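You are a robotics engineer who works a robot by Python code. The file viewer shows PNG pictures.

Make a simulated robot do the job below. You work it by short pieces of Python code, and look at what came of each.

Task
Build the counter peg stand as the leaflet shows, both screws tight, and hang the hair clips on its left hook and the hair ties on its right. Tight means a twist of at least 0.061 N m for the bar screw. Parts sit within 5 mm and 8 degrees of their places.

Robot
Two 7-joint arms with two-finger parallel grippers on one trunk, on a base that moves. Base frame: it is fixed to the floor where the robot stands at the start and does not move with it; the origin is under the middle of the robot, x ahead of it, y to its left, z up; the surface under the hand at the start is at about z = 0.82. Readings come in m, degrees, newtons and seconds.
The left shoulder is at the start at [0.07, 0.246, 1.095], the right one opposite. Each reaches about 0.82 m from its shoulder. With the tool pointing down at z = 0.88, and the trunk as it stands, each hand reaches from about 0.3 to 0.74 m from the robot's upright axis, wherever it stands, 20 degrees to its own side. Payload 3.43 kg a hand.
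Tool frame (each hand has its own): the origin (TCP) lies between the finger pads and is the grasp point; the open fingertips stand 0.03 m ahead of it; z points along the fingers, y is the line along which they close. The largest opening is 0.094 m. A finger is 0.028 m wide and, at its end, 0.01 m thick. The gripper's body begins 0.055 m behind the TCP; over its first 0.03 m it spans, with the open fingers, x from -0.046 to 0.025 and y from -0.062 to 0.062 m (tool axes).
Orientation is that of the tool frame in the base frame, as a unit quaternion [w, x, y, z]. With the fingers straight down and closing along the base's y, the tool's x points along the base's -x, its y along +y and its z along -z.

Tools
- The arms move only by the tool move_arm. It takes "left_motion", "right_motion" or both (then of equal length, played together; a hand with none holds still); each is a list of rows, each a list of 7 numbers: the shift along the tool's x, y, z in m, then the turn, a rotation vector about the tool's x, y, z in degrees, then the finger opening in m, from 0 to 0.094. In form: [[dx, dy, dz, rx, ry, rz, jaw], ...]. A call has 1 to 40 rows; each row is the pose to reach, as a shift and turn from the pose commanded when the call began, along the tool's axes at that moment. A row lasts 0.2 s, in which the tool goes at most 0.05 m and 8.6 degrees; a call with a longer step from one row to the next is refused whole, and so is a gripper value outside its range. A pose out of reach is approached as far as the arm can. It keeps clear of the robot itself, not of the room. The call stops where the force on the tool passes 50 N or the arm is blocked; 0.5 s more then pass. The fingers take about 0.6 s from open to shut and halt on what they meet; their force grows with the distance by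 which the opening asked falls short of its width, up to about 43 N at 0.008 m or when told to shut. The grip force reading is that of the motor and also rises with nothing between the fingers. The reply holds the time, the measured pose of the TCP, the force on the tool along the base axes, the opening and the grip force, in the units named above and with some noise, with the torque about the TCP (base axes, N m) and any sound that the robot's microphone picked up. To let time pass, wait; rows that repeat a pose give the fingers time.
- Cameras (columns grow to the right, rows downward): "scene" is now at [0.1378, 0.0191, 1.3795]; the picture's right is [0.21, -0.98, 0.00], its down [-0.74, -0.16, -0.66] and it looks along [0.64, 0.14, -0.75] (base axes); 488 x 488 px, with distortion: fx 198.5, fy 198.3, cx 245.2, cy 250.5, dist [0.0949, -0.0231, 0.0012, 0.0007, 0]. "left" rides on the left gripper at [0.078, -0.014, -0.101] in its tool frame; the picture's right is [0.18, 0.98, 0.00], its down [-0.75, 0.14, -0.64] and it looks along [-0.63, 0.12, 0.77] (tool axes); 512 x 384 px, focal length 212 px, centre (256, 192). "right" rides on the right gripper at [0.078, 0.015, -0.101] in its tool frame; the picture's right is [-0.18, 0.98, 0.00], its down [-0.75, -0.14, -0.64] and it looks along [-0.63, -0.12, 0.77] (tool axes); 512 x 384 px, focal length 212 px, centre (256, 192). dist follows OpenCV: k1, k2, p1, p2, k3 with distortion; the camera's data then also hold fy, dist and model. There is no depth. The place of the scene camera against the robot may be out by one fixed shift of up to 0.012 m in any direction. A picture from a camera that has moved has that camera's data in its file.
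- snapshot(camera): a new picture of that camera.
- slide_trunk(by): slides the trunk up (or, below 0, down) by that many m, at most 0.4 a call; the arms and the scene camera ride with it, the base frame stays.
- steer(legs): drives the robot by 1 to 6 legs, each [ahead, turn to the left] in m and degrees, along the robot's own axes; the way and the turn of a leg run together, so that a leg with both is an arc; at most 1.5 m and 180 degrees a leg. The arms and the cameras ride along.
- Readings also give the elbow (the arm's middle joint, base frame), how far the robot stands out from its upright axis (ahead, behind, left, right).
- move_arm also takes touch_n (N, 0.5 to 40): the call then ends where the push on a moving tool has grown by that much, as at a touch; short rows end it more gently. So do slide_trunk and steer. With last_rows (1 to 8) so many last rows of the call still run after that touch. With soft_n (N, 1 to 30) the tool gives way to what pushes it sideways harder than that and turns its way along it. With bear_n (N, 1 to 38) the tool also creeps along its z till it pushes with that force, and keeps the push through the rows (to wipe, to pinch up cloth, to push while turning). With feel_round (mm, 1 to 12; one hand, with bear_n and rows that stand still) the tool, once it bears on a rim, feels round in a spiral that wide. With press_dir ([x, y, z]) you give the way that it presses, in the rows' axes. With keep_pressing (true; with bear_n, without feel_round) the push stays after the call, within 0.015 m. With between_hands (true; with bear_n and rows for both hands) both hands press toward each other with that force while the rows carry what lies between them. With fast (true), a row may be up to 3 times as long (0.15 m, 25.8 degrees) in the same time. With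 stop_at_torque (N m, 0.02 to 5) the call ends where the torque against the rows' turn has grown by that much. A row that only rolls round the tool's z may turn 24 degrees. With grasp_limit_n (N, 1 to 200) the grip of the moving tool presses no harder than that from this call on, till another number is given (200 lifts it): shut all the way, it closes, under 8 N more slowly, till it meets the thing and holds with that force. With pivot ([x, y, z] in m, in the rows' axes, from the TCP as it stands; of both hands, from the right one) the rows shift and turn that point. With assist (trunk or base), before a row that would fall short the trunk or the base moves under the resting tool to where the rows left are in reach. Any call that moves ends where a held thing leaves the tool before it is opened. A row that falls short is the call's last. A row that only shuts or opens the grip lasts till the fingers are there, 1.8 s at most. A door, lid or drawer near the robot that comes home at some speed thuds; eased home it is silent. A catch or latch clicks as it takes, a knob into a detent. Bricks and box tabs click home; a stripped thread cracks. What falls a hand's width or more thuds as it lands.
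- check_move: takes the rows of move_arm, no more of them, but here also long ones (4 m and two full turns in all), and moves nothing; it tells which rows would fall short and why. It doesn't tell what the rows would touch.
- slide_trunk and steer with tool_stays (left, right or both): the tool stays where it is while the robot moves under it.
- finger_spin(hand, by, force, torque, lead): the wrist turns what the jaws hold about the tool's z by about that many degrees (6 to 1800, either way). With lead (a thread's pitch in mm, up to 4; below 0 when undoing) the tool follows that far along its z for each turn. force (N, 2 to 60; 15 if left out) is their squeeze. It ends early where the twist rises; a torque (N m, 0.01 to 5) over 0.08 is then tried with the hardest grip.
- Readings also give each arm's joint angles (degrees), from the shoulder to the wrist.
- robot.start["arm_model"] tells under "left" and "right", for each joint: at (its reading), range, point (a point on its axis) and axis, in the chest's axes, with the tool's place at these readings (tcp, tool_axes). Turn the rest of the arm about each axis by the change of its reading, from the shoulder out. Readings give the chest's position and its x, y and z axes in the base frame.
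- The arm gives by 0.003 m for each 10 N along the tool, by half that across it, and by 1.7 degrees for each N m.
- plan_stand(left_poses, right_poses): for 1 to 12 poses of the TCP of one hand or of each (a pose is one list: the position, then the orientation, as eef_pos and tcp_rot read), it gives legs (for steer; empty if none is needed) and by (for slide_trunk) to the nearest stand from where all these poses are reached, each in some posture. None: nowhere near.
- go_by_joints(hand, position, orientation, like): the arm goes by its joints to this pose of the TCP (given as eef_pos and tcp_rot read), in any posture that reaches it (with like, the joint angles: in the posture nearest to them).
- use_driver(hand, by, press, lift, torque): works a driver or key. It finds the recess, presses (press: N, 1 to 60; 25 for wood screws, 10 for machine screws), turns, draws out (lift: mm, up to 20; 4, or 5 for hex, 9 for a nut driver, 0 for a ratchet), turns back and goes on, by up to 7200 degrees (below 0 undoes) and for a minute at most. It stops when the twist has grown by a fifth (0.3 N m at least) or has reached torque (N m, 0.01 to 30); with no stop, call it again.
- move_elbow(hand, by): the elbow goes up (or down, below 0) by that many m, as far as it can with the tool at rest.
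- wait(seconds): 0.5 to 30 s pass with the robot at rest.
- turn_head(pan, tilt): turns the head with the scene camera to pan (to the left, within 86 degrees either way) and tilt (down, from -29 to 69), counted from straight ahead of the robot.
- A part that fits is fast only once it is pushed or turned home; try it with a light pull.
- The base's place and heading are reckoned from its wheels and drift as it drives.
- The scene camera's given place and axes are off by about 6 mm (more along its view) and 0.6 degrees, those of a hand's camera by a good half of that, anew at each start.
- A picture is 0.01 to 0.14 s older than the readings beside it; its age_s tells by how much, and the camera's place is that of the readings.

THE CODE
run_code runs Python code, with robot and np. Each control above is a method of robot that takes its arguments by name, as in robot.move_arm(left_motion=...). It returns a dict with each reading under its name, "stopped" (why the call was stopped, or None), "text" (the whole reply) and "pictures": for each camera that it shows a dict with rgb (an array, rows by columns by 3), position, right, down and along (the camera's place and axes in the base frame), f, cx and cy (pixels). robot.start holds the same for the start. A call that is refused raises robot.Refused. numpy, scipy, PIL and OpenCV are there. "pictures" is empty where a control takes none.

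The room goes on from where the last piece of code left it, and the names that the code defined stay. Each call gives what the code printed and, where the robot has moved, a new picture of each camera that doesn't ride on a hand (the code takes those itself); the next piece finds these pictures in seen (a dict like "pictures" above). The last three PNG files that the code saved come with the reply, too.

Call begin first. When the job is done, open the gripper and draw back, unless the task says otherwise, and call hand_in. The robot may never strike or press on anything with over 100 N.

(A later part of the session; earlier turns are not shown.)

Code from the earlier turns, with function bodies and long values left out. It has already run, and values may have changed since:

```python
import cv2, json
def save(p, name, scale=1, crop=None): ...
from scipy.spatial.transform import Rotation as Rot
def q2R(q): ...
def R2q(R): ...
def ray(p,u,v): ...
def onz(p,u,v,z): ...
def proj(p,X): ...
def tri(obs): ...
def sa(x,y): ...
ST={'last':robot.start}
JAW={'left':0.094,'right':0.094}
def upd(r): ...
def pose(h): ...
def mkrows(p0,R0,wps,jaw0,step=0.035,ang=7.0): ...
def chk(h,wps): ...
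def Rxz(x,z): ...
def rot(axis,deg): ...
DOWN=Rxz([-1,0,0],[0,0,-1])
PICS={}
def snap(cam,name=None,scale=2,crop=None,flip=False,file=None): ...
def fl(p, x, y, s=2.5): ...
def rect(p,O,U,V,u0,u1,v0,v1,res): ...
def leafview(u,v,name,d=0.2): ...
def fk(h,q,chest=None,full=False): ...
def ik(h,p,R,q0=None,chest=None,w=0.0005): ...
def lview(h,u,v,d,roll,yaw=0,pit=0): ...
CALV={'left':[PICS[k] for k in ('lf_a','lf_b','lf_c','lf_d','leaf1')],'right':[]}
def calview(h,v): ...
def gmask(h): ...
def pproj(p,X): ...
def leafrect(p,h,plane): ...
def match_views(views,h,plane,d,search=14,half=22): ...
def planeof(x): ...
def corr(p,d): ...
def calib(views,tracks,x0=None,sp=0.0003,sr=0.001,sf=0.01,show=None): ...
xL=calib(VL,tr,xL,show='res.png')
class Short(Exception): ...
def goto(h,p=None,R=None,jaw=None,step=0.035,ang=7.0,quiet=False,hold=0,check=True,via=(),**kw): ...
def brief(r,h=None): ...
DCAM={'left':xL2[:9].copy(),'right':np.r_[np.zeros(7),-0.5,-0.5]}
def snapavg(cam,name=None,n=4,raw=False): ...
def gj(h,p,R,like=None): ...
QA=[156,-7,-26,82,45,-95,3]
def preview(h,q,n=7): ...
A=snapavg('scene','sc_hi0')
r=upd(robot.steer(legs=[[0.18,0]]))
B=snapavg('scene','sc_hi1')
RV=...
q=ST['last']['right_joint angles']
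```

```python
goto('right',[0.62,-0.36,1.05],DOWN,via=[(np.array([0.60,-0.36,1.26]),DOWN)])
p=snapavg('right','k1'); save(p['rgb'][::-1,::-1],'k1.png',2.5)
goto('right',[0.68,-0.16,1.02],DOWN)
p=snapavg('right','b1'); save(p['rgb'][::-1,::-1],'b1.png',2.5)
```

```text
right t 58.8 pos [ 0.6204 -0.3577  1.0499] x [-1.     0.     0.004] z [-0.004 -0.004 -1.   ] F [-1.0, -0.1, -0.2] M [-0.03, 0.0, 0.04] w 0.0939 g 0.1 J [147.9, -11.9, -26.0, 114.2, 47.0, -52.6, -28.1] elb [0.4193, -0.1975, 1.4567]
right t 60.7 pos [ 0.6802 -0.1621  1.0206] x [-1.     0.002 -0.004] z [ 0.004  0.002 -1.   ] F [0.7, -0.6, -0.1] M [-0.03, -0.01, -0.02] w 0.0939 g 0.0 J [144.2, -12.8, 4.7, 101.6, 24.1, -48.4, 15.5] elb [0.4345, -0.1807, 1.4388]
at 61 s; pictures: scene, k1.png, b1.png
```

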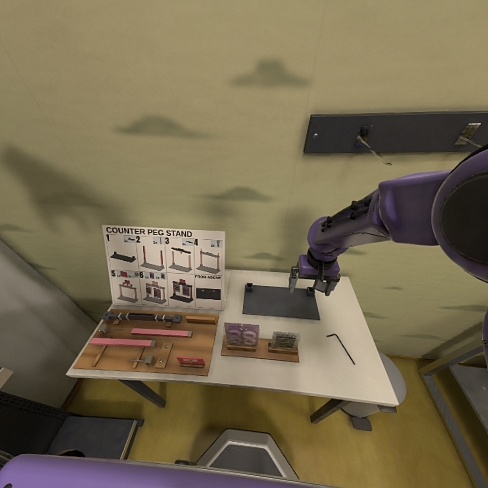

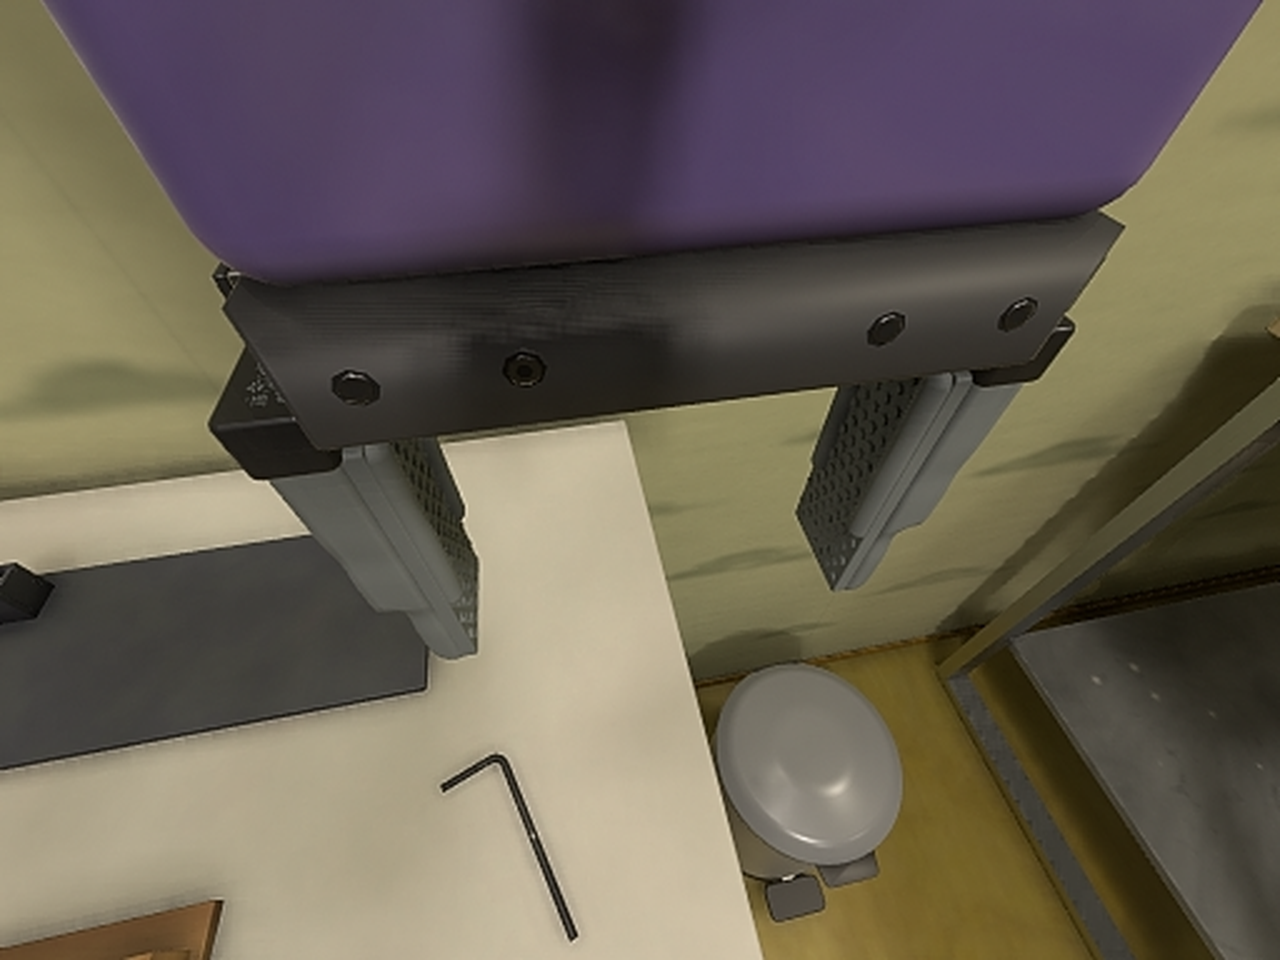

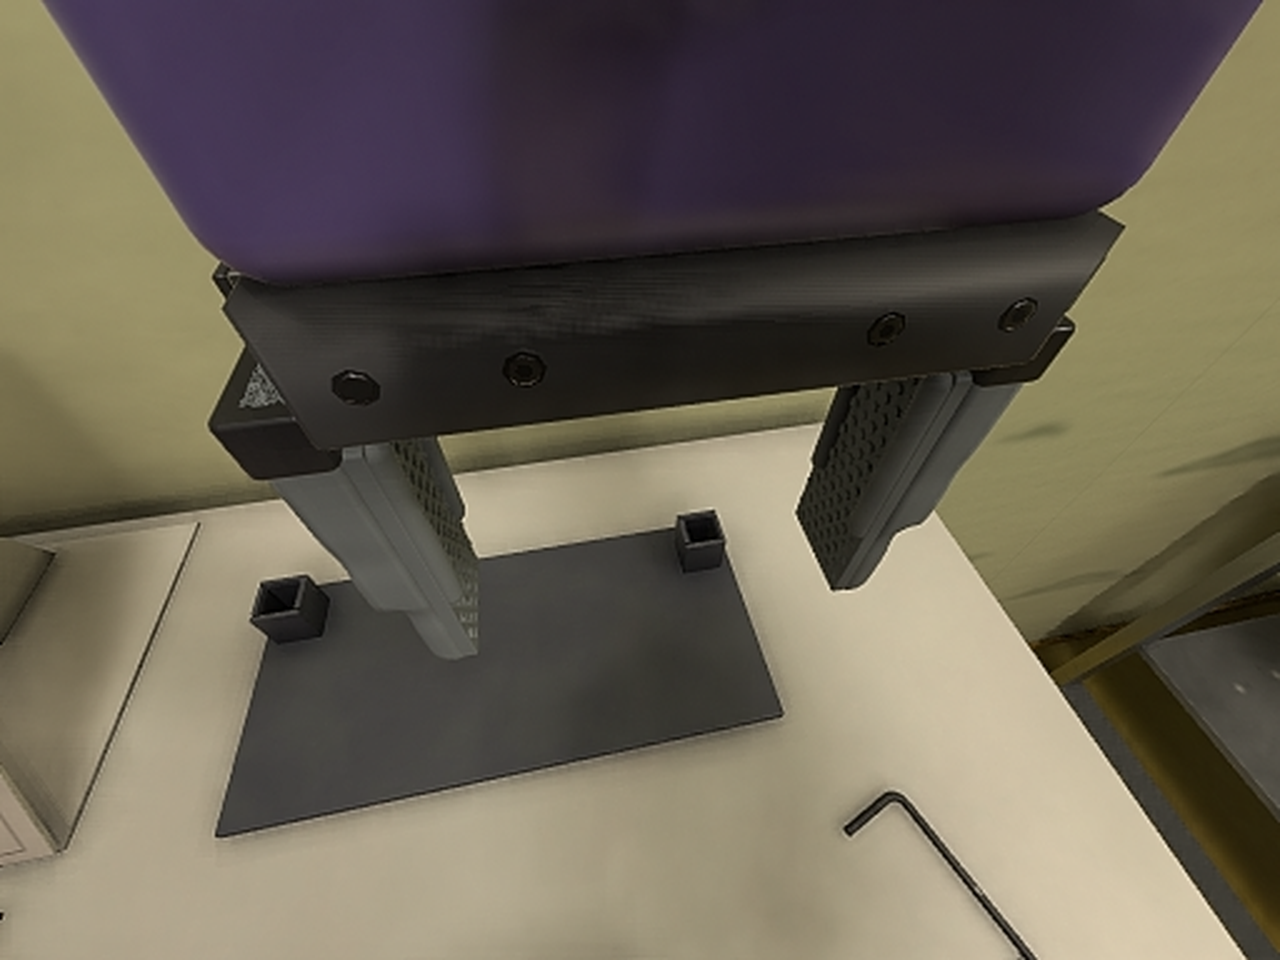

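```python
goto('right',[0.58,-0.2,1.15],DOWN,quiet=True)
r=upd(robot.steer(legs=[[0,25]])); print(r['robot x, y, heading'],r['stopped'],r['chest position'],r['chest axes']); brief(r)
RV=[(0.30,0.15,0.26,0,25,25),(0.30,0.15,0.26,-45,25,25),(0.30,0.15,0.26,-85,25,25),(0.30,0.15,0.26,-45,35,10),(0.30,0.15,0.26,0,30,0),(0.30,0.15,0.23,0,0,0),(0.30,0.15,0.26,0,-10,25),(0.30,0.15,0.26,45,0,30),(0.30,0.15,0.26,90,10,35),(0.30,0.15,0.26,45,30,35),(0.30,0.15,0.26,0,0,45)]
q=ST['last']['right_joint angles']
for v in RV:
    p,R=lview('right',*v); q,e=ik('right',p,R,q); print(v,p,R[:,2],q.round(),round(e,3))
```

```text
[0.1771, 0.0009, 25.2] None [0.1764, 0.0005, 1.2292] [[0.9051, 0.4251, 0.0], [-0.4251, 0.9051, -0.0007], [-0.0003, 0.0006, 1.0]]
left t 64.8 pos [0.2915 0.6957 1.2803] x [-0.903 -0.429  0.002] z [-0.002 -0.    -1.   ] F [0.1, 0.5, 0.2] M [0.0, -0.01, -0.01] w 0.094 g 0.1 J [159.8, 10.9, -49.3, 76.5, 38.8, -98.9, -20.4] elb [0.2057, 0.3726, 1.4861]
right t 64.8 pos [ 0.6263 -0.0075  1.1506] x [-0.905 -0.425  0.003] z [-0.005  0.003 -1.   ] F [0.1, -1.2, -0.1] M [0.0, -0.03, -0.02] w 0.0939 g 0.0 J [169.4, 23.8, 19.8, 122.2, -11.0, -69.6, 52.7] elb [0.4572, -0.2577, 1.4876]
(0.3, 0.15, 0.26, 0, 25, 25) [0.7151 0.1714 1.088 ] [ 0.2176  0.2996 -0.9289] [144.   5.  27.  99. -20. -36.  53.] 0.0
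(0.3, 0.15, 0.26, -45, 25, 25) [0.7066 0.1464 1.0699] [ 0.2062  0.535  -0.8193] [146.  14.  22. 112.  -9. -12.  65.] 0.0
(0.3, 0.15, 0.26, -85, 25, 25) [0.6852 0.1394 1.0522] [ 0.3333  0.6615 -0.6718] [142.  22.  23. 124.  -2.  16.  74.] 0.0
(0.3, 0.15, 0.26, -45, 35, 10) [0.6937 0.1232 1.0391] [ 0.3179  0.704  -0.635 ] [141.  23.  18. 124. -30.  19.  50.] 0.0
(0.3, 0.15, 0.26, 0, 30, 0) [0.6709 0.1488 1.0498] [ 0.546   0.4703 -0.6933] [157. -20.  18. 126.  -7.  23.  29.] 0.0
(0.3, 0.15, 0.23, 0, 0, 0) [0.6744 0.216  1.0479] [ 0.6561  0.     -0.7547] [134. -10.  41.  97.  78.  65. -77.] 0.0
(0.3, 0.15, 0.26, 0, -10, 25) [0.6998 0.2351 1.0965] [ 0.2662 -0.1231 -0.956 ] [ 124.   -4.   48.   70.   98.   87. -116.] 0.0
(0.3, 0.15, 0.26, 45, 0, 30) [0.7119 0.248  1.0994] [ 0.2762 -0.24   -0.9306] [ 120.   -8.   50.   61.   90.   96. -169.] 1.239
(0.3, 0.15, 0.26, 90, 10, 35) [0.6987 0.2513 1.0946] [ 0.4513 -0.2005 -0.8695] [ 139.  -14.   38.   93.   90.   59. -169.] 7.995
(0.3, 0.15, 0.26, 45, 30, 35) [0.7274 0.2    1.1004] [ 0.2248  0.1085 -0.9683] [ 127.   15.   51.   91.   90.   66. -169.] 3.005
(0.3, 0.15, 0.26, 0, 0, 45) [0.7498 0.216  1.1048] [-0.0698  0.     -0.9976] [ 114.    2.   52.   51.  105.   99. -149.] 0.0
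at 65 s; pictures: scene
```

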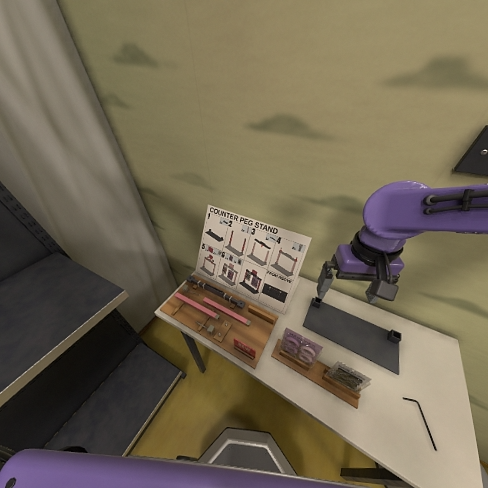

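```python
def calview(h,v):
    p,R=lview(h,*v)
    try: r=goto(h,p,R,quiet=True,hold=2)
    except Short as e: print(v,'skip',str(e)[:150]); return
    pp,RR=pose(h); print(v,'err',np.round(pp-p,4),round(np.degrees(np.linalg.norm(Rot.from_matrix(R.T@RR).as_rotvec())),2),r[h+'_joint angles'],r['stopped'])
    if r['stopped']: raise Short('stop')
    CALV[h].append(snapavg(h,n=3,raw=True))
CALV['right']=[]
for v in [(0.30,0.15,0.27,0,25,30),(0.30,0.15,0.27,-45,25,40),(0.30,0.15,0.27,-75,5,40),(0.30,0.15,0.26,0,0,45),(0.30,0.15,0.26,0,-15,20),(0.30,0.15,0.22,0,0,5),(0.30,0.15,0.27,45,0,20),(0.30,0.15,0.27,90,15,30),(0.30,0.15,0.27,90,30,10),(0.30,0.15,0.27,45,35,35)]:
    calview('right',v)
ims=[p['rgb'] for p in CALV['right']]; ims+= [ims[0]*0]*(12-len(ims))
save(np.vstack([np.hstack(ims[i:i+4]) for i in (0,4,8)]),'cal.png',0.7)
```

```text
(0.3, 0.15, 0.27, 0, 25, 30) err [-0.0003 -0.0005 -0.0015] 0.29 [141.1, 8.4, 29.3, 93.2, -15.3, -46.6, 51.1] None
(0.3, 0.15, 0.27, -45, 25, 40) err [0.0002 0.0014 0.0001] 0.41 [138.2, 17.0, 26.5, 92.9, 1.4, -44.2, 71.7] None
(0.3, 0.15, 0.27, -75, 5, 40) err [ 0.001  -0.0009  0.0003] 0.43 [151.9, -5.7, 18.4, 104.1, 16.9, -25.7, 108.3] None
(0.3, 0.15, 0.26, 0, 0, 45) err [ 0.0005 -0.      0.0018] 0.45 [123.2, -7.5, 27.1, 52.2, 10.3, -90.4, 78.2] None
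(0.3, 0.15, 0.26, 0, -15, 20) err [-0.0009 -0.0004 -0.0024] 0.26 [122.6, -9.2, 48.5, 66.7, -32.5, -92.5, 123.6] None
(0.3, 0.15, 0.22, 0, 0, 5) err [0.0007 0.0013 0.0005] 0.11 [129.1, -3.6, 43.7, 93.4, -65.8, -67.8, 131.5] None
(0.3, 0.15, 0.27, 45, 0, 20) err [-0.0009 -0.001   0.0011] 0.3 [120.6, -8.7, 54.3, 68.6, -40.5, -100.3, 81.3] None
(0.3, 0.15, 0.27, 90, 15, 30) err [ 0.0001 -0.0003 -0.0004] 0.37 [117.5, 1.2, 63.0, 82.1, -59.2, -99.0, 36.1] None
(0.3, 0.15, 0.27, 90, 30, 10) err [0.0008 0.0019 0.0007] 0.07 [124.4, 7.7, 54.4, 114.7, -92.7, -88.4, 64.8] None
(0.3, 0.15, 0.27, 45, 35, 35) err [-0.001  -0.0009 -0.0004] 0.43 [115.9, 24.1, 66.6, 88.1, -54.0, -81.3, 38.3] None
at 86 s; pictures: scene, cal.png
```

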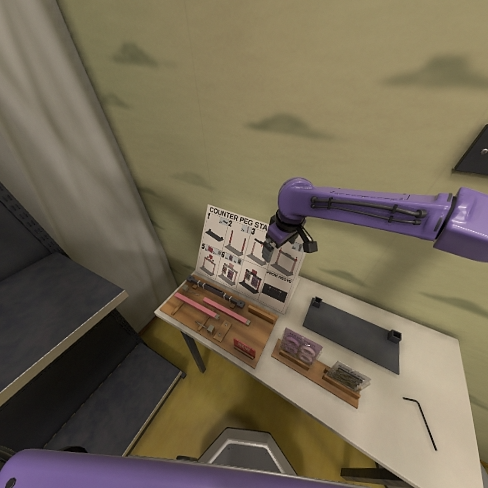

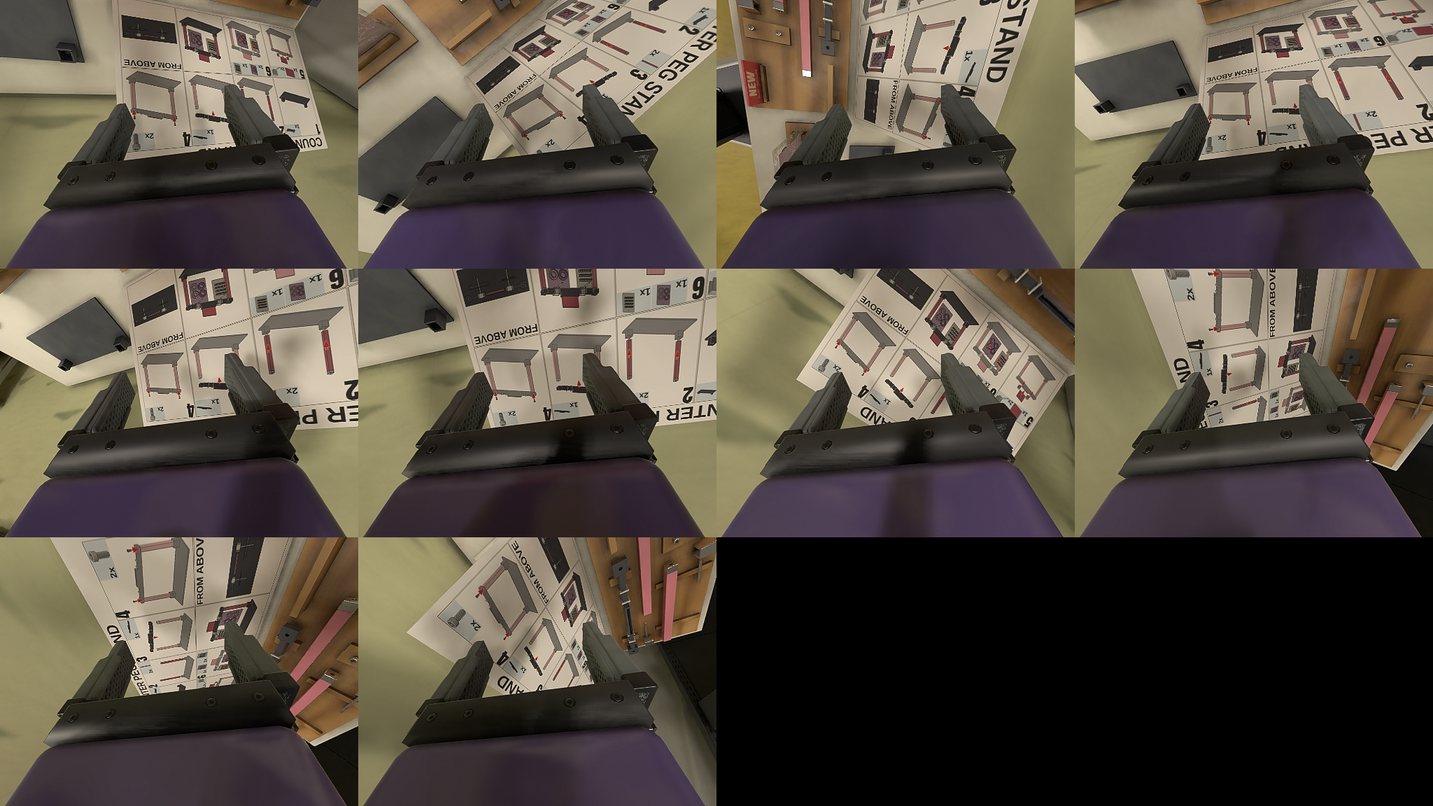

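```python
_g=gmask
def gmask(h):
    if h=='left': return _g('left')
    poly=np.array([(30,0),(200,260),(205,430),(260,490),(370,620),(440,670),(490,665),(490,545),(450,440),(825,395),(785,510),(830,600),(865,598),(935,530),(1085,330),(1135,225),(1280,0)],float)
    uv=np.stack([511.5-poly[:,0]/2.5,383.5-poly[:,1]/2.5],1)
    m=np.full((384,512),255,np.uint8); cv2.fillPoly(m,[uv.round().astype(np.int32)],0)
    return cv2.erode(m,np.ones((5,5),np.uint8))
VR=CALV['right']; xR=np.zeros(12+6*len(VR)); xR[9:12]=xL[9:12]; xR[7:9]=-0.5
for s_ in (22,10,6):
    tr=match_views(VR,'right',planeof(xR[9:12]),xR[:9],search=s_); print(len(tr),np.bincount([i for t in tr for i,_ in t]))
    xR=calib(VR,tr,xR,sf=0.0002,sp=0.0005)
print(np.c_[np.degrees(xR[12:].reshape(-1,6)[:,:3]),xR[12:].reshape(-1,6)[:,3:]*1e3])
# same with camera poses derived from the TCP reading
def mount(p):
    h=p['cam']; P=np.array(p['st'][h+'_eef_pos']); R=q2R(p['st'][h+'_tcp_rot'])
    return R.T@(p['position']-P), R.T@np.stack([p['right'],p['down'],p['along']],1)
ms=[mount(p) for p in VR]; print(np.array([m[0] for m in ms])*1e3)
mp=np.mean([m[0] for m in ms],0); mR=Rot.from_matrix([m[1] for m in ms]).mean().as_matrix(); print(mp,mR)
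print([np.degrees(Rot.from_matrix(mR.T@m[1]).as_rotvec()).round(2) for m in ms])
def fromtcp(p):
    h=p['cam']; P=np.array(p['st'][h+'_eef_pos']); R=q2R(p['st'][h+'_tcp_rot']); q=dict(p); q['position']=P+R@mp; q['right'],q['down'],q['along']=(R@mR).T; return q
xR2=calib([fromtcp(p) for p in VR],tr,xR,sf=0.0002,sp=0.0005)
print(np.c_[np.degrees(xR2[12:].reshape(-1,6)[:,:3]),xR2[12:].reshape(-1,6)[:,3:]*1e3])
```

```text
216 [161 149 111 163 146 117 115 126 144 138]
rms px 0.12591971947441372 med 0.03750844802348752 n 1370 rot deg [-0.0596 -0.3352 -0.1164] shift mm [ 4.1304  4.9223 -1.2743] f -1.2110623736487828e-05 pp [-0.6439 -0.5574] plane [-0.0152  0.0111 -0.0014]
sd [0.0409 0.055  0.0714] [0.2971 0.9549 2.3929] [0.0002 0.1238 0.1454]
277 [216 206 130 232 146 122 175 145 177 146]
rms px 0.06031972733174136 med 0.029594271817394713 n 1695 rot deg [-0.0739 -0.3243 -0.1419] shift mm [ 4.1582  4.896  -1.3558] f -7.405689032842155e-06 pp [-0.6137 -0.57  ] plane [-0.0151  0.0116 -0.0012]
sd [0.0386 0.0515 0.0685] [0.292  0.9535 2.3927] [0.0002 0.1113 0.1358]
243 [188 185 126 200 145 117 163 129 155 140]
rms px 0.06480343282150156 med 0.030056536208377338 n 1548 rot deg [-0.0713 -0.3231 -0.1463] shift mm [ 4.2027  4.9203 -1.457 ] f -1.4715100156053605e-05 pp [-0.5756 -0.5927] plane [-0.0149  0.0117 -0.0012]
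sd [0.039  0.0526 0.0694] [0.2928 0.9547 2.3963] [0.0002 0.1156 0.1367]
[[ 0.0442  0.0564 -0.0867  0.594  -0.3363  0.16  ]
 [-0.1132  0.1335 -0.4293 -0.8849 -0.3045  0.0802]
 [-0.0272 -0.0831  0.0422  0.0516  0.3944 -0.0998]
 [ 0.1152 -0.106   0.2616  0.7001  1.4194 -0.0743]
 [ 0.0271 -0.0136  0.038  -0.4379 -0.2319  0.8202]
 [ 0.0096 -0.0077 -0.0056  0.7174 -0.1144 -0.442 ]
 [-0.0176 -0.0213  0.1707  0.0435 -0.3241  0.1098]
 [ 0.0581  0.0004 -0.0636 -0.1049 -0.0359  0.1202]
 [-0.0982  0.0105 -0.0388 -0.5947  0.2507 -0.8617]
 [-0.0118  0.038   0.0006 -0.0298 -0.0625  0.1118]]
[[  77.8407   13.6431 -102.1637]
 [  77.3961   14.2955 -102.5779]
 [  77.3077   14.3631 -100.9382]
 [  79.5825   13.5     -98.9606]
 [  77.9482   14.8912 -102.1492]
 [  77.7478   12.6896 -101.0998]
 [  78.2876   15.819  -101.1416]
 [  77.2008   14.7385 -101.5618]
 [  78.808    16.7641 -101.5548]
 [  79.41     14.3412 -101.1646]]
[ 0.0782  0.0145 -0.1013] [[-0.1844 -0.7537 -0.6308]
 [ 0.9829 -0.1411 -0.1186]
 [ 0.0004 -0.6419  0.7668]]
[array([-0.05, -0.09, -0.01]), array([ 0.04, -0.01,  0.11]), array([ 0.07,  0.19, -0.02]), array([-0.01,  0.01, -0.07]), array([-0.08, -0.  , -0.08]), array([ 0.04, -0.09, -0.06]), array([-0.17, -0.11,  0.05]), array([-0.02,  0.08,  0.15]), array([0.15, 0.04, 0.06]), array([ 0.02,  0.  , -0.12])]
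rms px 0.06503003791521687 med 0.03062480206065743 n 1548 rot deg [-0.0644 -0.314  -0.1523] shift mm [ 4.5132  5.1544 -0.1973] f 8.535190566168916e-06 pp [-0.6765 -0.5601] plane [-0.0156  0.0126  0.0003]
sd [0.0385 0.0498 0.0694] [0.2914 0.9137 2.2888] [0.0002 0.1168 0.1366]
[[ 0.0171 -0.0076 -0.0824  0.4598  0.4865 -0.0053]
 [-0.0387  0.1214 -0.3244 -0.3222  0.0645 -0.7403]
 [ 0.038   0.0175  0.0085  0.418  -0.5483  0.0434]
 [ 0.1389 -0.094   0.1758 -0.2172 -1.3591  0.4215]
 [-0.034   0.0138 -0.0291 -0.0128  0.5671  0.0212]
 [ 0.0292 -0.0852 -0.037  -0.5641  0.5598 -0.0083]
 [-0.1266 -0.0684  0.2532  0.6988 -0.0599  0.3796]
 [-0.0101  0.0192  0.0648 -0.2592  1.0035  0.5945]
 [-0.0081  0.025   0.0446  0.3201 -0.2761 -0.926 ]
 [ 0.0023  0.0511 -0.0885 -0.3677 -0.5909 -0.0358]]
at 86 s; pictures: none, as the robot has not moved
```

```python
for v in [(0.30,0.15,0.33,20,20,25),(0.36,0.2,0.22,20,10,20),(0.25,0.2,0.22,20,10,20),(0.25,0.08,0.22,20,10,20),(0.38,0.10,0.24,20,10,20)]:
    calview('right',v)
VR=CALV['right']; xR=np.r_[xR,np.zeros(12+6*len(VR)-len(xR))]
for s_ in (12,6):
    tr=match_views(VR,'right',planeof(xR[9:12]),xR[:9],search=s_); print(len(tr),np.bincount([i for t in tr for i,_ in t]))
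    xR=calib(VR,tr,xR,sf=0.0002,sp=0.0005,sr=0.002)
DCAM['right']=xR[:9].copy()
goto('right',[0.62,-0.03,1.16],rot('z',25)@DOWN)
FT={'left':{},'right':{}}
for w in (0.094,0.06,0.03,0.0):
    row=[[0,0,0,0,0,0,w]]*3
    r=upd(robot.move_arm(left_motion=row,right_motion=row)); print(r['left_width'],r['right_width'])
    for h in FT: FT[h][w]=snapavg(h)
JAW['left']=JAW['right']=0.0
```

```text
(0.3, 0.15, 0.33, 20, 20, 25) err [ 0.001  -0.0011 -0.0003] 0.21 [131.0, 23.1, 60.3, 100.8, -49.8, -79.4, 82.5] None
(0.36, 0.2, 0.22, 20, 10, 20) err [0.0003 0.0004 0.0006] 0.32 [125.3, 19.7, 54.4, 91.6, -56.3, -79.6, 86.1] None
(0.25, 0.2, 0.22, 20, 10, 20) err [-0.0028 -0.0014  0.0007] 0.31 [116.8, -1.0, 57.2, 64.1, -49.1, -84.0, 82.6] None
(0.25, 0.08, 0.22, 20, 10, 20) err [ 0.002   0.003  -0.0012] 0.19 [112.1, -4.4, 51.8, 74.3, -58.8, -72.9, 93.7] None
(0.38, 0.1, 0.24, 20, 10, 20) err [-0.0007 -0.0009  0.0003] 0.1 [127.3, 18.7, 47.0, 108.0, -67.3, -68.4, 99.1] None
354 [273 225 140 252 150 129 197 150 186 154 249 206 201 135 185]
rms px 0.07968515456798181 med 0.028065799272582126 n 2832 rot deg [-0.0884 -0.2861 -0.202 ] shift mm [4.3537 3.5957 1.9093] f -7.072150369999564e-06 pp [-0.5476 -0.5374] plane [-0.015   0.0117 -0.0011]
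sd [0.0525 0.0663 0.0869] [0.2698 0.4706 0.9367] [0.0002 0.0943 0.1138]
330 [170 164 123 202 144 118 181 136 174 140 238 118 189 124 152]
rms px 0.10323480181976499 med 0.02897656170429741 n 2373 rot deg [-0.0861 -0.281  -0.2053] shift mm [4.3388 3.7356 1.6292] f -1.1308290935954212e-06 pp [-0.5207 -0.5519] plane [-0.0151  0.012  -0.0008]
sd [0.0531 0.0671 0.0876] [0.2722 0.4753 0.9412] [0.0002 0.1002 0.1194]
right t 96.2 pos [ 0.6203 -0.0311  1.1593] x [-0.905 -0.425 -0.002] z [ 0.002  0.    -1.   ] F [-0.2, 0.7, 0.4] M [0.01, -0.03, 0.01] w 0.0939 g 0.1 J [153.7, 54.7, 43.3, 125.6, -28.5, -97.2, 83.4] elb [0.5305, -0.3498, 1.3861]
0.094 0.0939
0.0599 0.06
0.0301 0.0304
0.0002 0.0
at 101 s; pictures: scene
```

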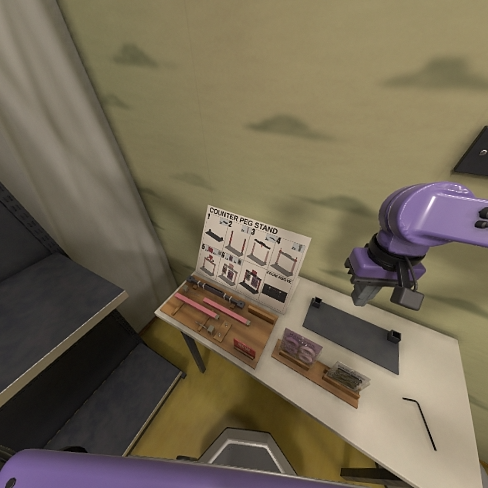

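```python
def toolcam(h,d=None):
    sg=1 if h=='right' else -1
    C=np.array([[-0.1840*sg,0.9829,0],[-0.7531,-0.1410*sg,-0.6426],[-0.6316,-0.1182*sg,0.7662]])
    p=dict(position=np.array([0.0781,0.0145*sg,-0.1013]),right=C[0],down=C[1],along=C[2],f=211.7,cx=256.,cy=192.)
    return corr(p,DCAM[h] if d is None else d)
def intool(p):
    q=toolcam(p['cam']); q['rgb']=p['rgb']; q['cam']=p['cam']; return q
def zoom(p,box,s,lines=(),pts=(),gamma=1.0,flip=False,grid=True):
    x0,y0,x1,y1=[int(round(a)) for a in box]
    M=np.array([[s,0,(-x0+0.5)*s-0.5],[0,s,(-y0+0.5)*s-0.5]],float)
    im=cv2.warpAffine(np.ascontiguousarray(p['rgb']),M,(int((x1-x0)*s),int((y1-y0)*s)),flags=cv2.INTER_CUBIC)
    if gamma!=1: im=(255*(im/255.)**gamma).astype(np.uint8)
    T=lambda uv:(np.asarray(uv)-[x0,y0]+0.5)*s-0.5
    pr=(lambda X:proj(p,X)) if 'dist' in p else (lambda X:pproj(p,X))
    for L in lines:
        col=(0,255,0)
        if isinstance(L,tuple): L,col=L
        uv=T(pr(np.array(L,float)))
        cv2.polylines(im,[(uv*16).round().astype(np.int32)],False,col,1,cv2.LINE_AA,4)
    for X in pts:
        uv=T(pr(np.array(X,float)))[0]; cv2.circle(im,tuple((uv*16).round().astype(int).tolist()),32,(255,0,0),-1,cv2.LINE_AA,4)
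    if grid:
        st=10 if s>=5 else 20
        for u in range((x0//st+1)*st,x1,st):
            a=int(T([u,0])[0]); cv2.line(im,(a,0),(a,8),(255,255,0),1); cv2.putText(im,str(u),(a-12,20),0,0.4,(255,255,0),1,cv2.LINE_AA)
        for v in range((y0//st+1)*st,y1,st):
            a=int(T([0,v])[1]); cv2.line(im,(0,a),(8,a),(255,255,0),1); cv2.putText(im,str(v),(10,a+4),0,0.4,(255,255,0),1,cv2.LINE_AA)
    return im[::-1,::-1] if flip else im
for h in FT:
    ims=[]
    for w in (0.06,0.03,0.0):
        q=intool(FT[h][w]); L=[]
        for sg in (1,-1):
            y=sg*w/2; L.append([[0.014,y,-0.02],[0.014,y,0.03],[-0.014,y,0.03],[-0.014,y,-0.02]])
        ims.append(zoom(q,(160,115,350,205),6,L,[[0,0,0]],gamma=0.7))
    save(np.vstack(ims),h+'_ft.png')
```

```text
at 101 s; pictures: left_ft.png, right_ft.png
```

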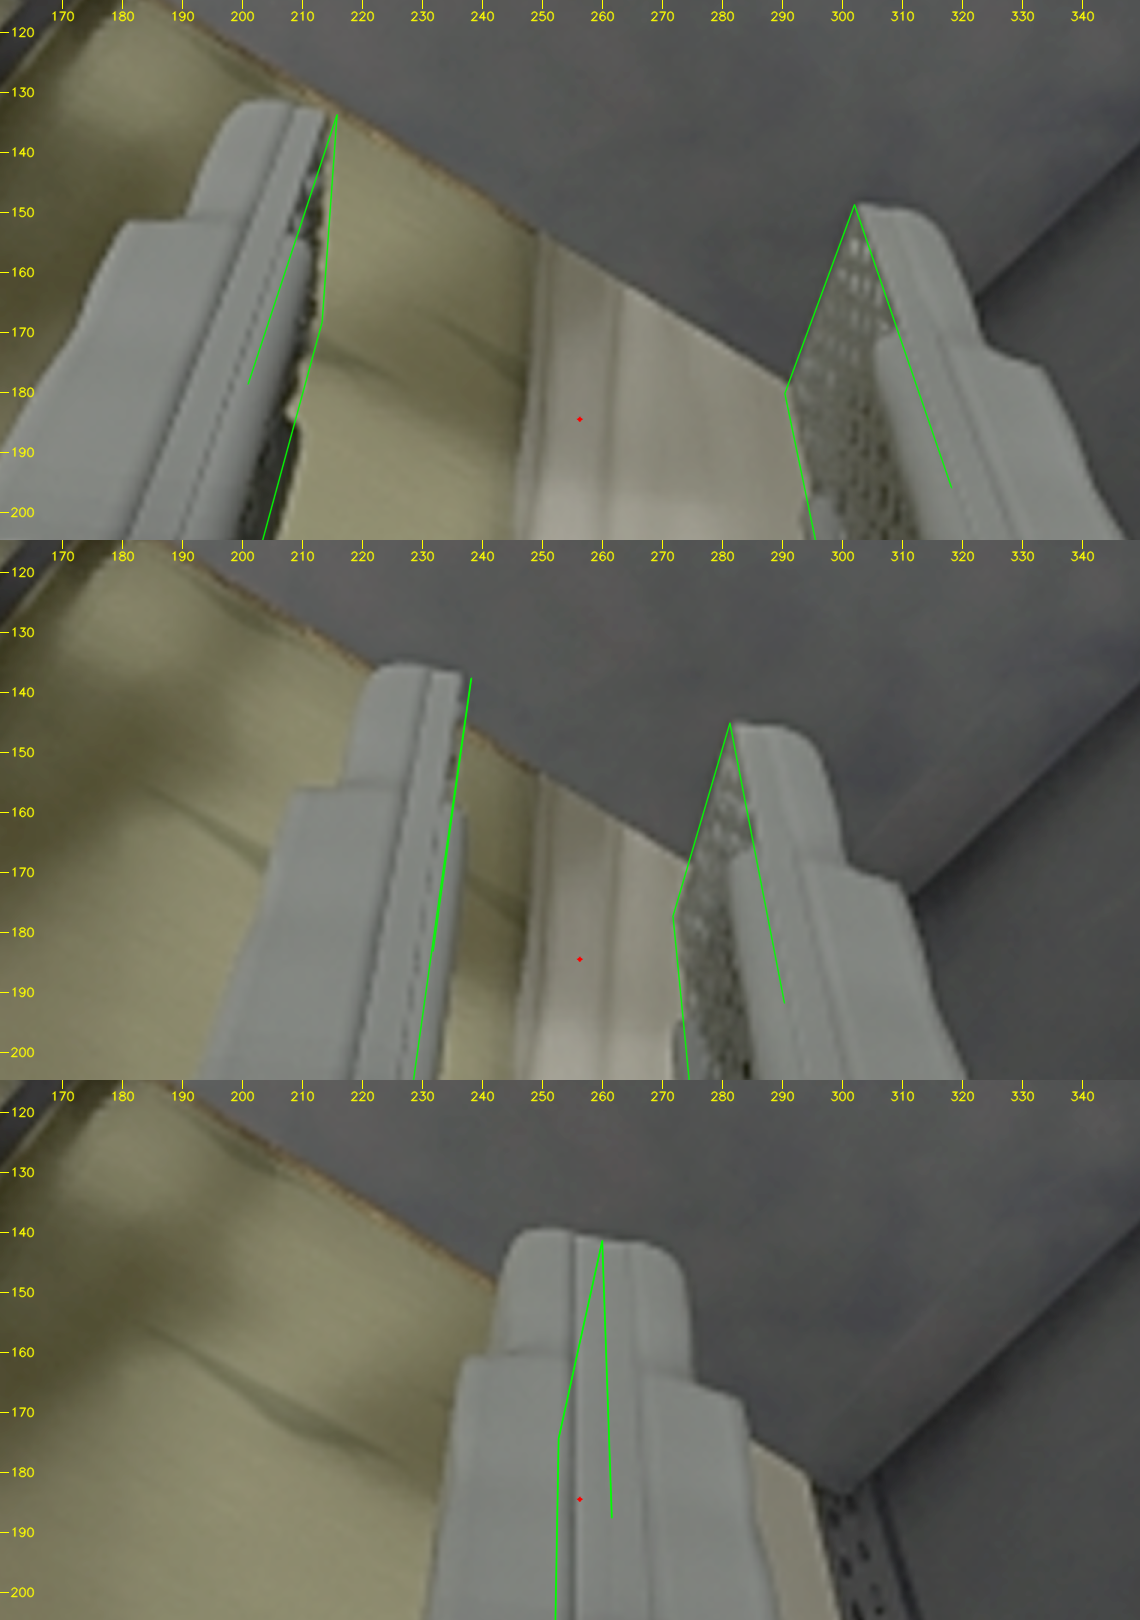

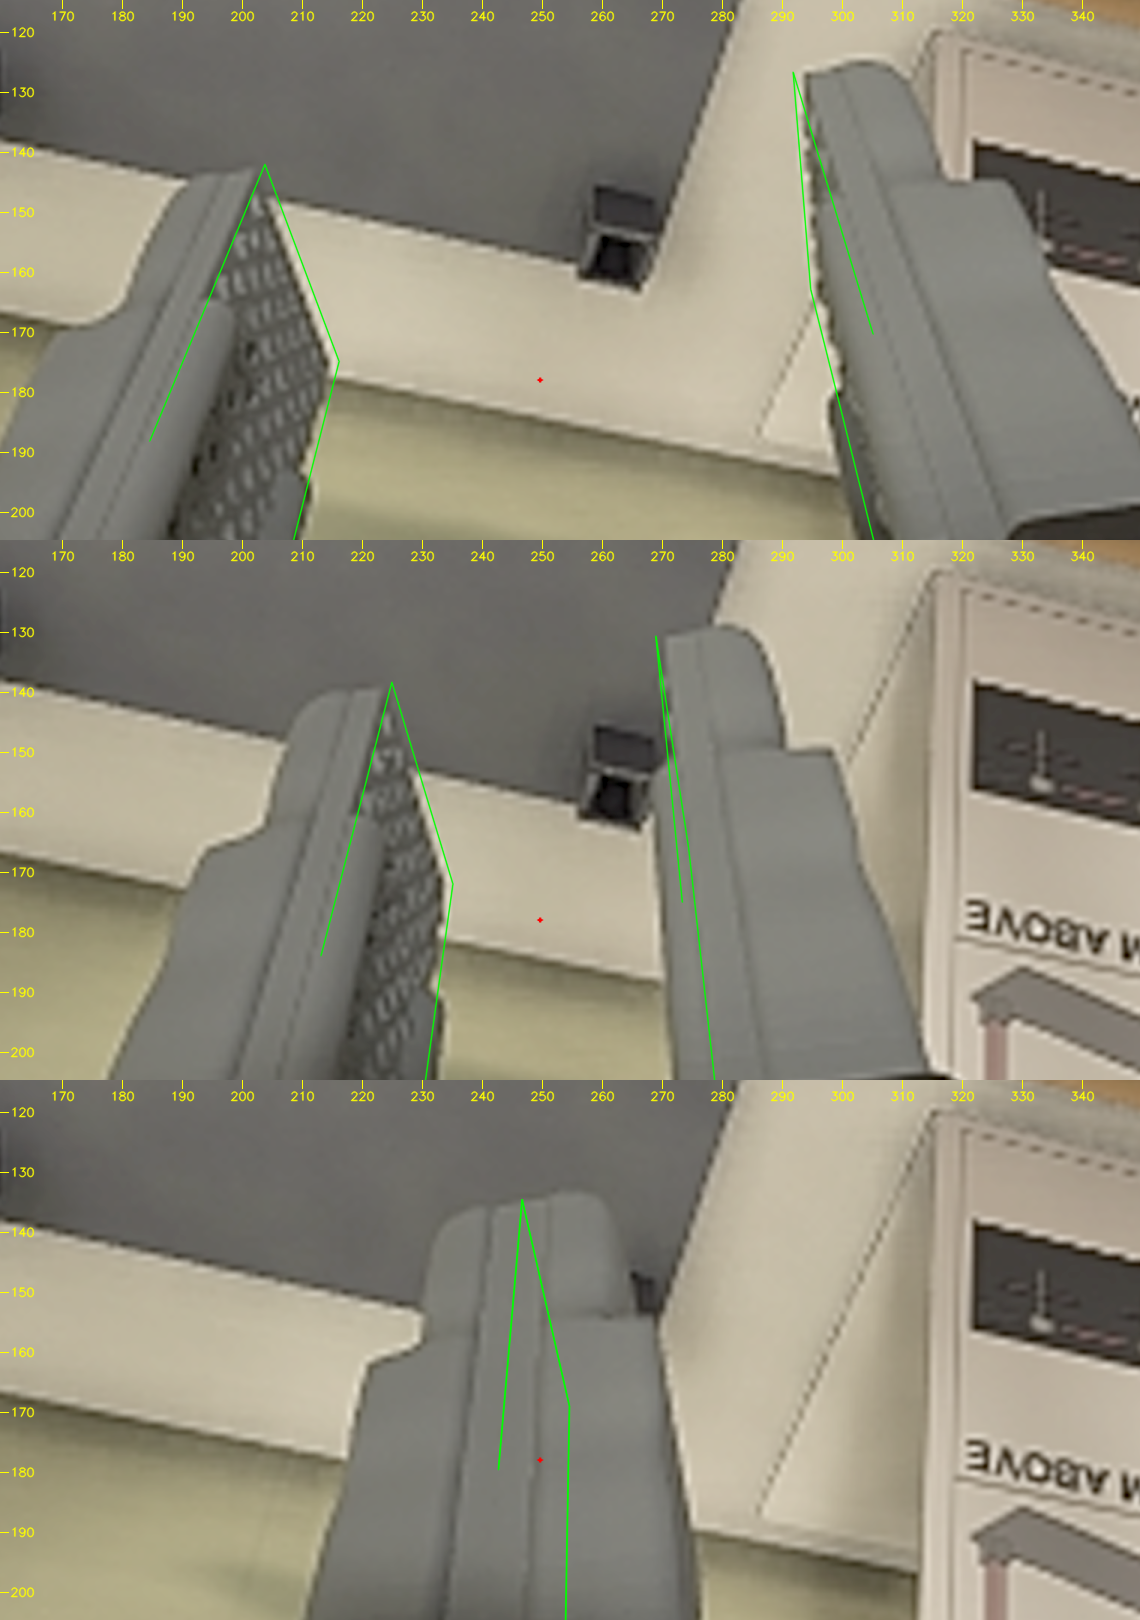

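```python
DCAM['left'][3]+=0.0004
r=upd(robot.steer(legs=[[0,-25]])); print(r['robot x, y, heading'],r['stopped'],r['chest position'],r['chest axes'])
goto('right',[0.55,-0.36,1.15],DOWN,jaw=0.094)
goto('left',[0.60,0.42,0.97],DOWN,jaw=0.094,via=[(np.array([0.60,0.42,1.15]),DOWN)],hold=2)
p=snapavg('left','p1'); 
goto('left',[0.60,0.28,0.97],DOWN,hold=2)
p=snapavg('left','p2'); 
def top(p,x0,x1,y0,y1,z,res=0.00025,gamma=1.0,lines=()):
    # orthographic view from above: x up, y left
    im=rect(p,[0,0,z],[0,-1,0],[1,0,0],-y1,-y0,x0,x1,res)
    if gamma!=1: im=(255*(im/255.)**gamma).astype(np.uint8)
    im=np.ascontiguousarray(im)
    st=0.01 if (y1-y0)<0.15 else 0.02
    for y in np.arange(np.ceil(y0/st)*st,y1,st):
        a=int(round((y1-y)/res)); cv2.line(im,(a,0),(a,10),(0,255,255),1); cv2.putText(im,'%.2f'%y,(a-16,22),0,0.4,(0,255,255),1,cv2.LINE_AA)
    for x in np.arange(np.ceil(x0/st)*st,x1,st):
        a=int(round((x1-x)/res)); cv2.line(im,(0,a),(10,a),(0,255,255),1); cv2.putText(im,'%.2f'%x,(12,a+4),0,0.4,(0,255,255),1,cv2.LINE_AA)
    for L in lines:
        L=np.array(L); uv=np.stack([(y1-L[:,1])/res,(x1-L[:,0])/res],1); cv2.polylines(im,[(uv*16).round().astype(np.int32)],False,(0,255,0),1,cv2.LINE_AA,4)
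    return im
save(np.vstack([top(PICS[k],0.50,0.66,0.19,0.54,0.848) for k in('p1','p2')]),'top.png')
```

```text
[0.175, 0.0, -0.0] None [0.1761, 0.0011, 1.2301] [[1.0, -0.0042, 0.0], [0.0042, 1.0, -0.0009], [0.0, 0.0009, 1.0]]
right t 104.1 pos [ 0.5514 -0.3612  1.1485] x [-1.  0.  0.] z [ 0.     0.006 -1.   ] F [0.0, 0.2, -0.2] M [-0.01, 0.0, -0.03] w 0.094 g 0.1 J [157.5, 87.8, 41.8, 124.7, -28.6, -131.6, 85.5] elb [0.2783, -0.5335, 1.2484]
left t 107.3 pos [0.599  0.4198 0.9699] x [-1.  0.  0.] z [ 0.  0. -1.] F [-0.1, -0.7, 0.7] M [-0.03, -0.01, 0.0] w 0.094 g 0.2 J [137.7, 1.9, -28.8, 112.3, 43.7, -38.5, -42.4] elb [0.4618, 0.2714, 1.4268]
   left_mean force : [0.54, 0.33, -0.91]
   right_mean force : [-0.16, 0.16, 0.06]
left t 108.9 pos [0.5997 0.2809 0.9701] x [-1.  0.  0.] z [ 0.  0. -1.] F [0.5, 0.1, -0.4] M [-0.01, -0.02, 0.01] w 0.094 g 0.0 J [143.1, -13.1, -12.1, 121.0, 47.0, -34.0, -27.8] elb [0.4376, 0.1874, 1.4387]
   left_mean force : [-0.1, -0.58, 0.22]
   right_mean force : [0.03, 0.04, -0.02]
at 109 s; pictures: scene, top.png
```

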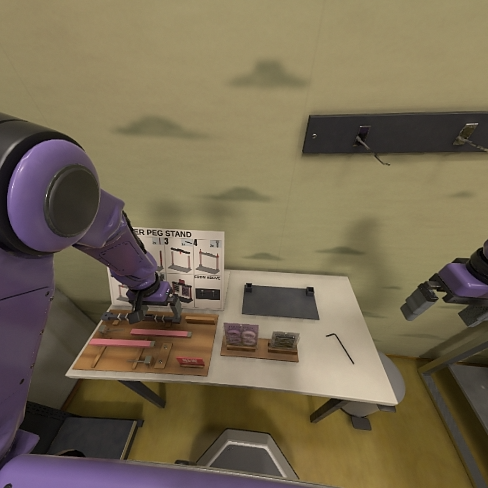

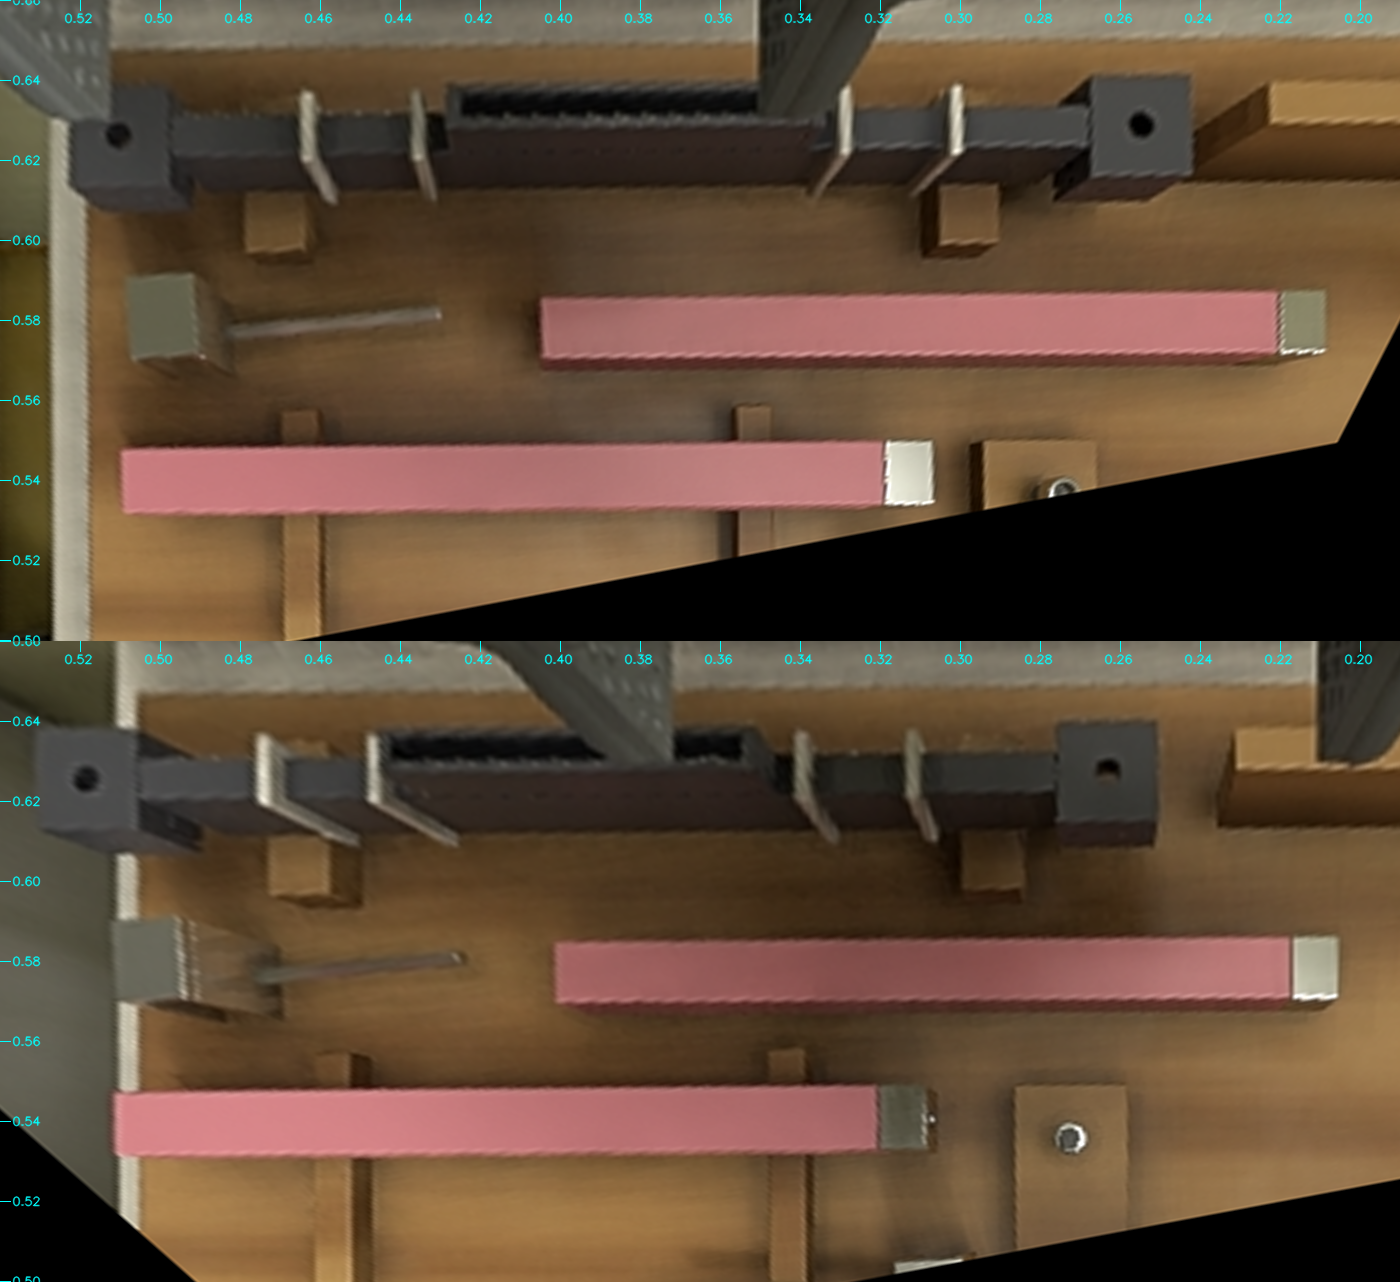

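```python
goto('left',[0.58,0.42,1.05],DOWN,quiet=True)
r=upd(robot.move_elbow(hand='right',by=0.2)); brief(r,'right')
goto('right',[0.70,-0.22,0.99],DOWN,via=[(np.array([0.62,-0.30,1.05]),DOWN)],hold=2)
Rv=rot('y',12)@DOWN
goto('right',[0.775,-0.22,0.92],Rv,hold=2); snapavg('right','s1')
goto('right',[0.775,-0.10,0.92],Rv,hold=2); snapavg('right','s2')
goto('right',[0.765,0.0,0.92],Rv,hold=2); snapavg('right','s3')
save(np.vstack([top(PICS[k],0.75,0.85,-0.26,0.09,0.85,gamma=0.6) for k in('s1','s2','s3')]),'top.png')
```

```text
right t 111.9 pos [ 0.5502 -0.3611  1.149 ] x [-1.  0.  0.] z [ 0.     0.004 -1.   ] F [-0.2, 0.3, 0.0] M [0.01, 0.02, -0.01] w 0.094 g 0.0 J [158.2, 87.8, 40.9, 124.9, -29.2, -131.4, 85.4] elb [0.2753, -0.5369, 1.2487]
   right hand out of reach, approached as far as the arm can : row 1
right t 114.3 pos [ 0.6986 -0.2198  0.9893] x [-1.  0.  0.] z [ 0.     0.004 -1.   ] F [0.8, 1.3, 0.1] M [0.01, -0.03, 0.0] w 0.094 g 0.0 J [115.3, 40.8, 48.5, 97.5, -51.2, -76.2, 67.0] elb [0.4634, -0.419, 1.314]
   left_mean force : [0.13, 0.24, 0.35]
   right_mean force : [1.09, 0.31, -0.25]
right t 115.5 pos [ 0.7755 -0.2229  0.921 ] x [-0.978  0.     0.211] z [-0.211  0.    -0.978] F [-0.4, -0.1, -0.1] M [0.0, 0.0, -0.01] w 0.094 g 0.0 J [94.5, 21.0, 53.1, 53.7, -31.8, -90.9, 50.5] elb [0.5221, -0.33, 1.2357]
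   left_mean force : [-0.08, -0.4, 0.48]
   right_mean force : [1.43, -0.04, -0.47]
right t 117.1 pos [ 0.7752 -0.0988  0.9195] x [-0.978  0.     0.209] z [-0.209  0.    -0.978] F [-0.5, 0.3, 0.7] M [-0.03, -0.01, 0.0] w 0.094 g 0.1 J [92.0, 4.2, 53.4, 43.8, -26.5, -92.7, 58.4] elb [0.5363, -0.2444, 1.2209]
   left_mean force : [0.03, -0.44, 0.15]
   right_mean force : [0.57, 0.57, 0.01]
right t 118.4 pos [0.7641 0.0016 0.9196] x [-0.978  0.002  0.209] z [-0.209  0.    -0.978] F [0.0, 0.4, -0.7] M [0.04, 0.01, 0.03] w 0.094 g 0.1 J [86.0, -13.6, 53.0, 23.9, -20.7, -99.5, 62.7] elb [0.5207, -0.1565, 1.1897]
   left_mean force : [-0.07, -0.12, 0.1]
   right_mean force : [0.67, 0.4, -0.05]
at 118 s; pictures: scene, top.png
```

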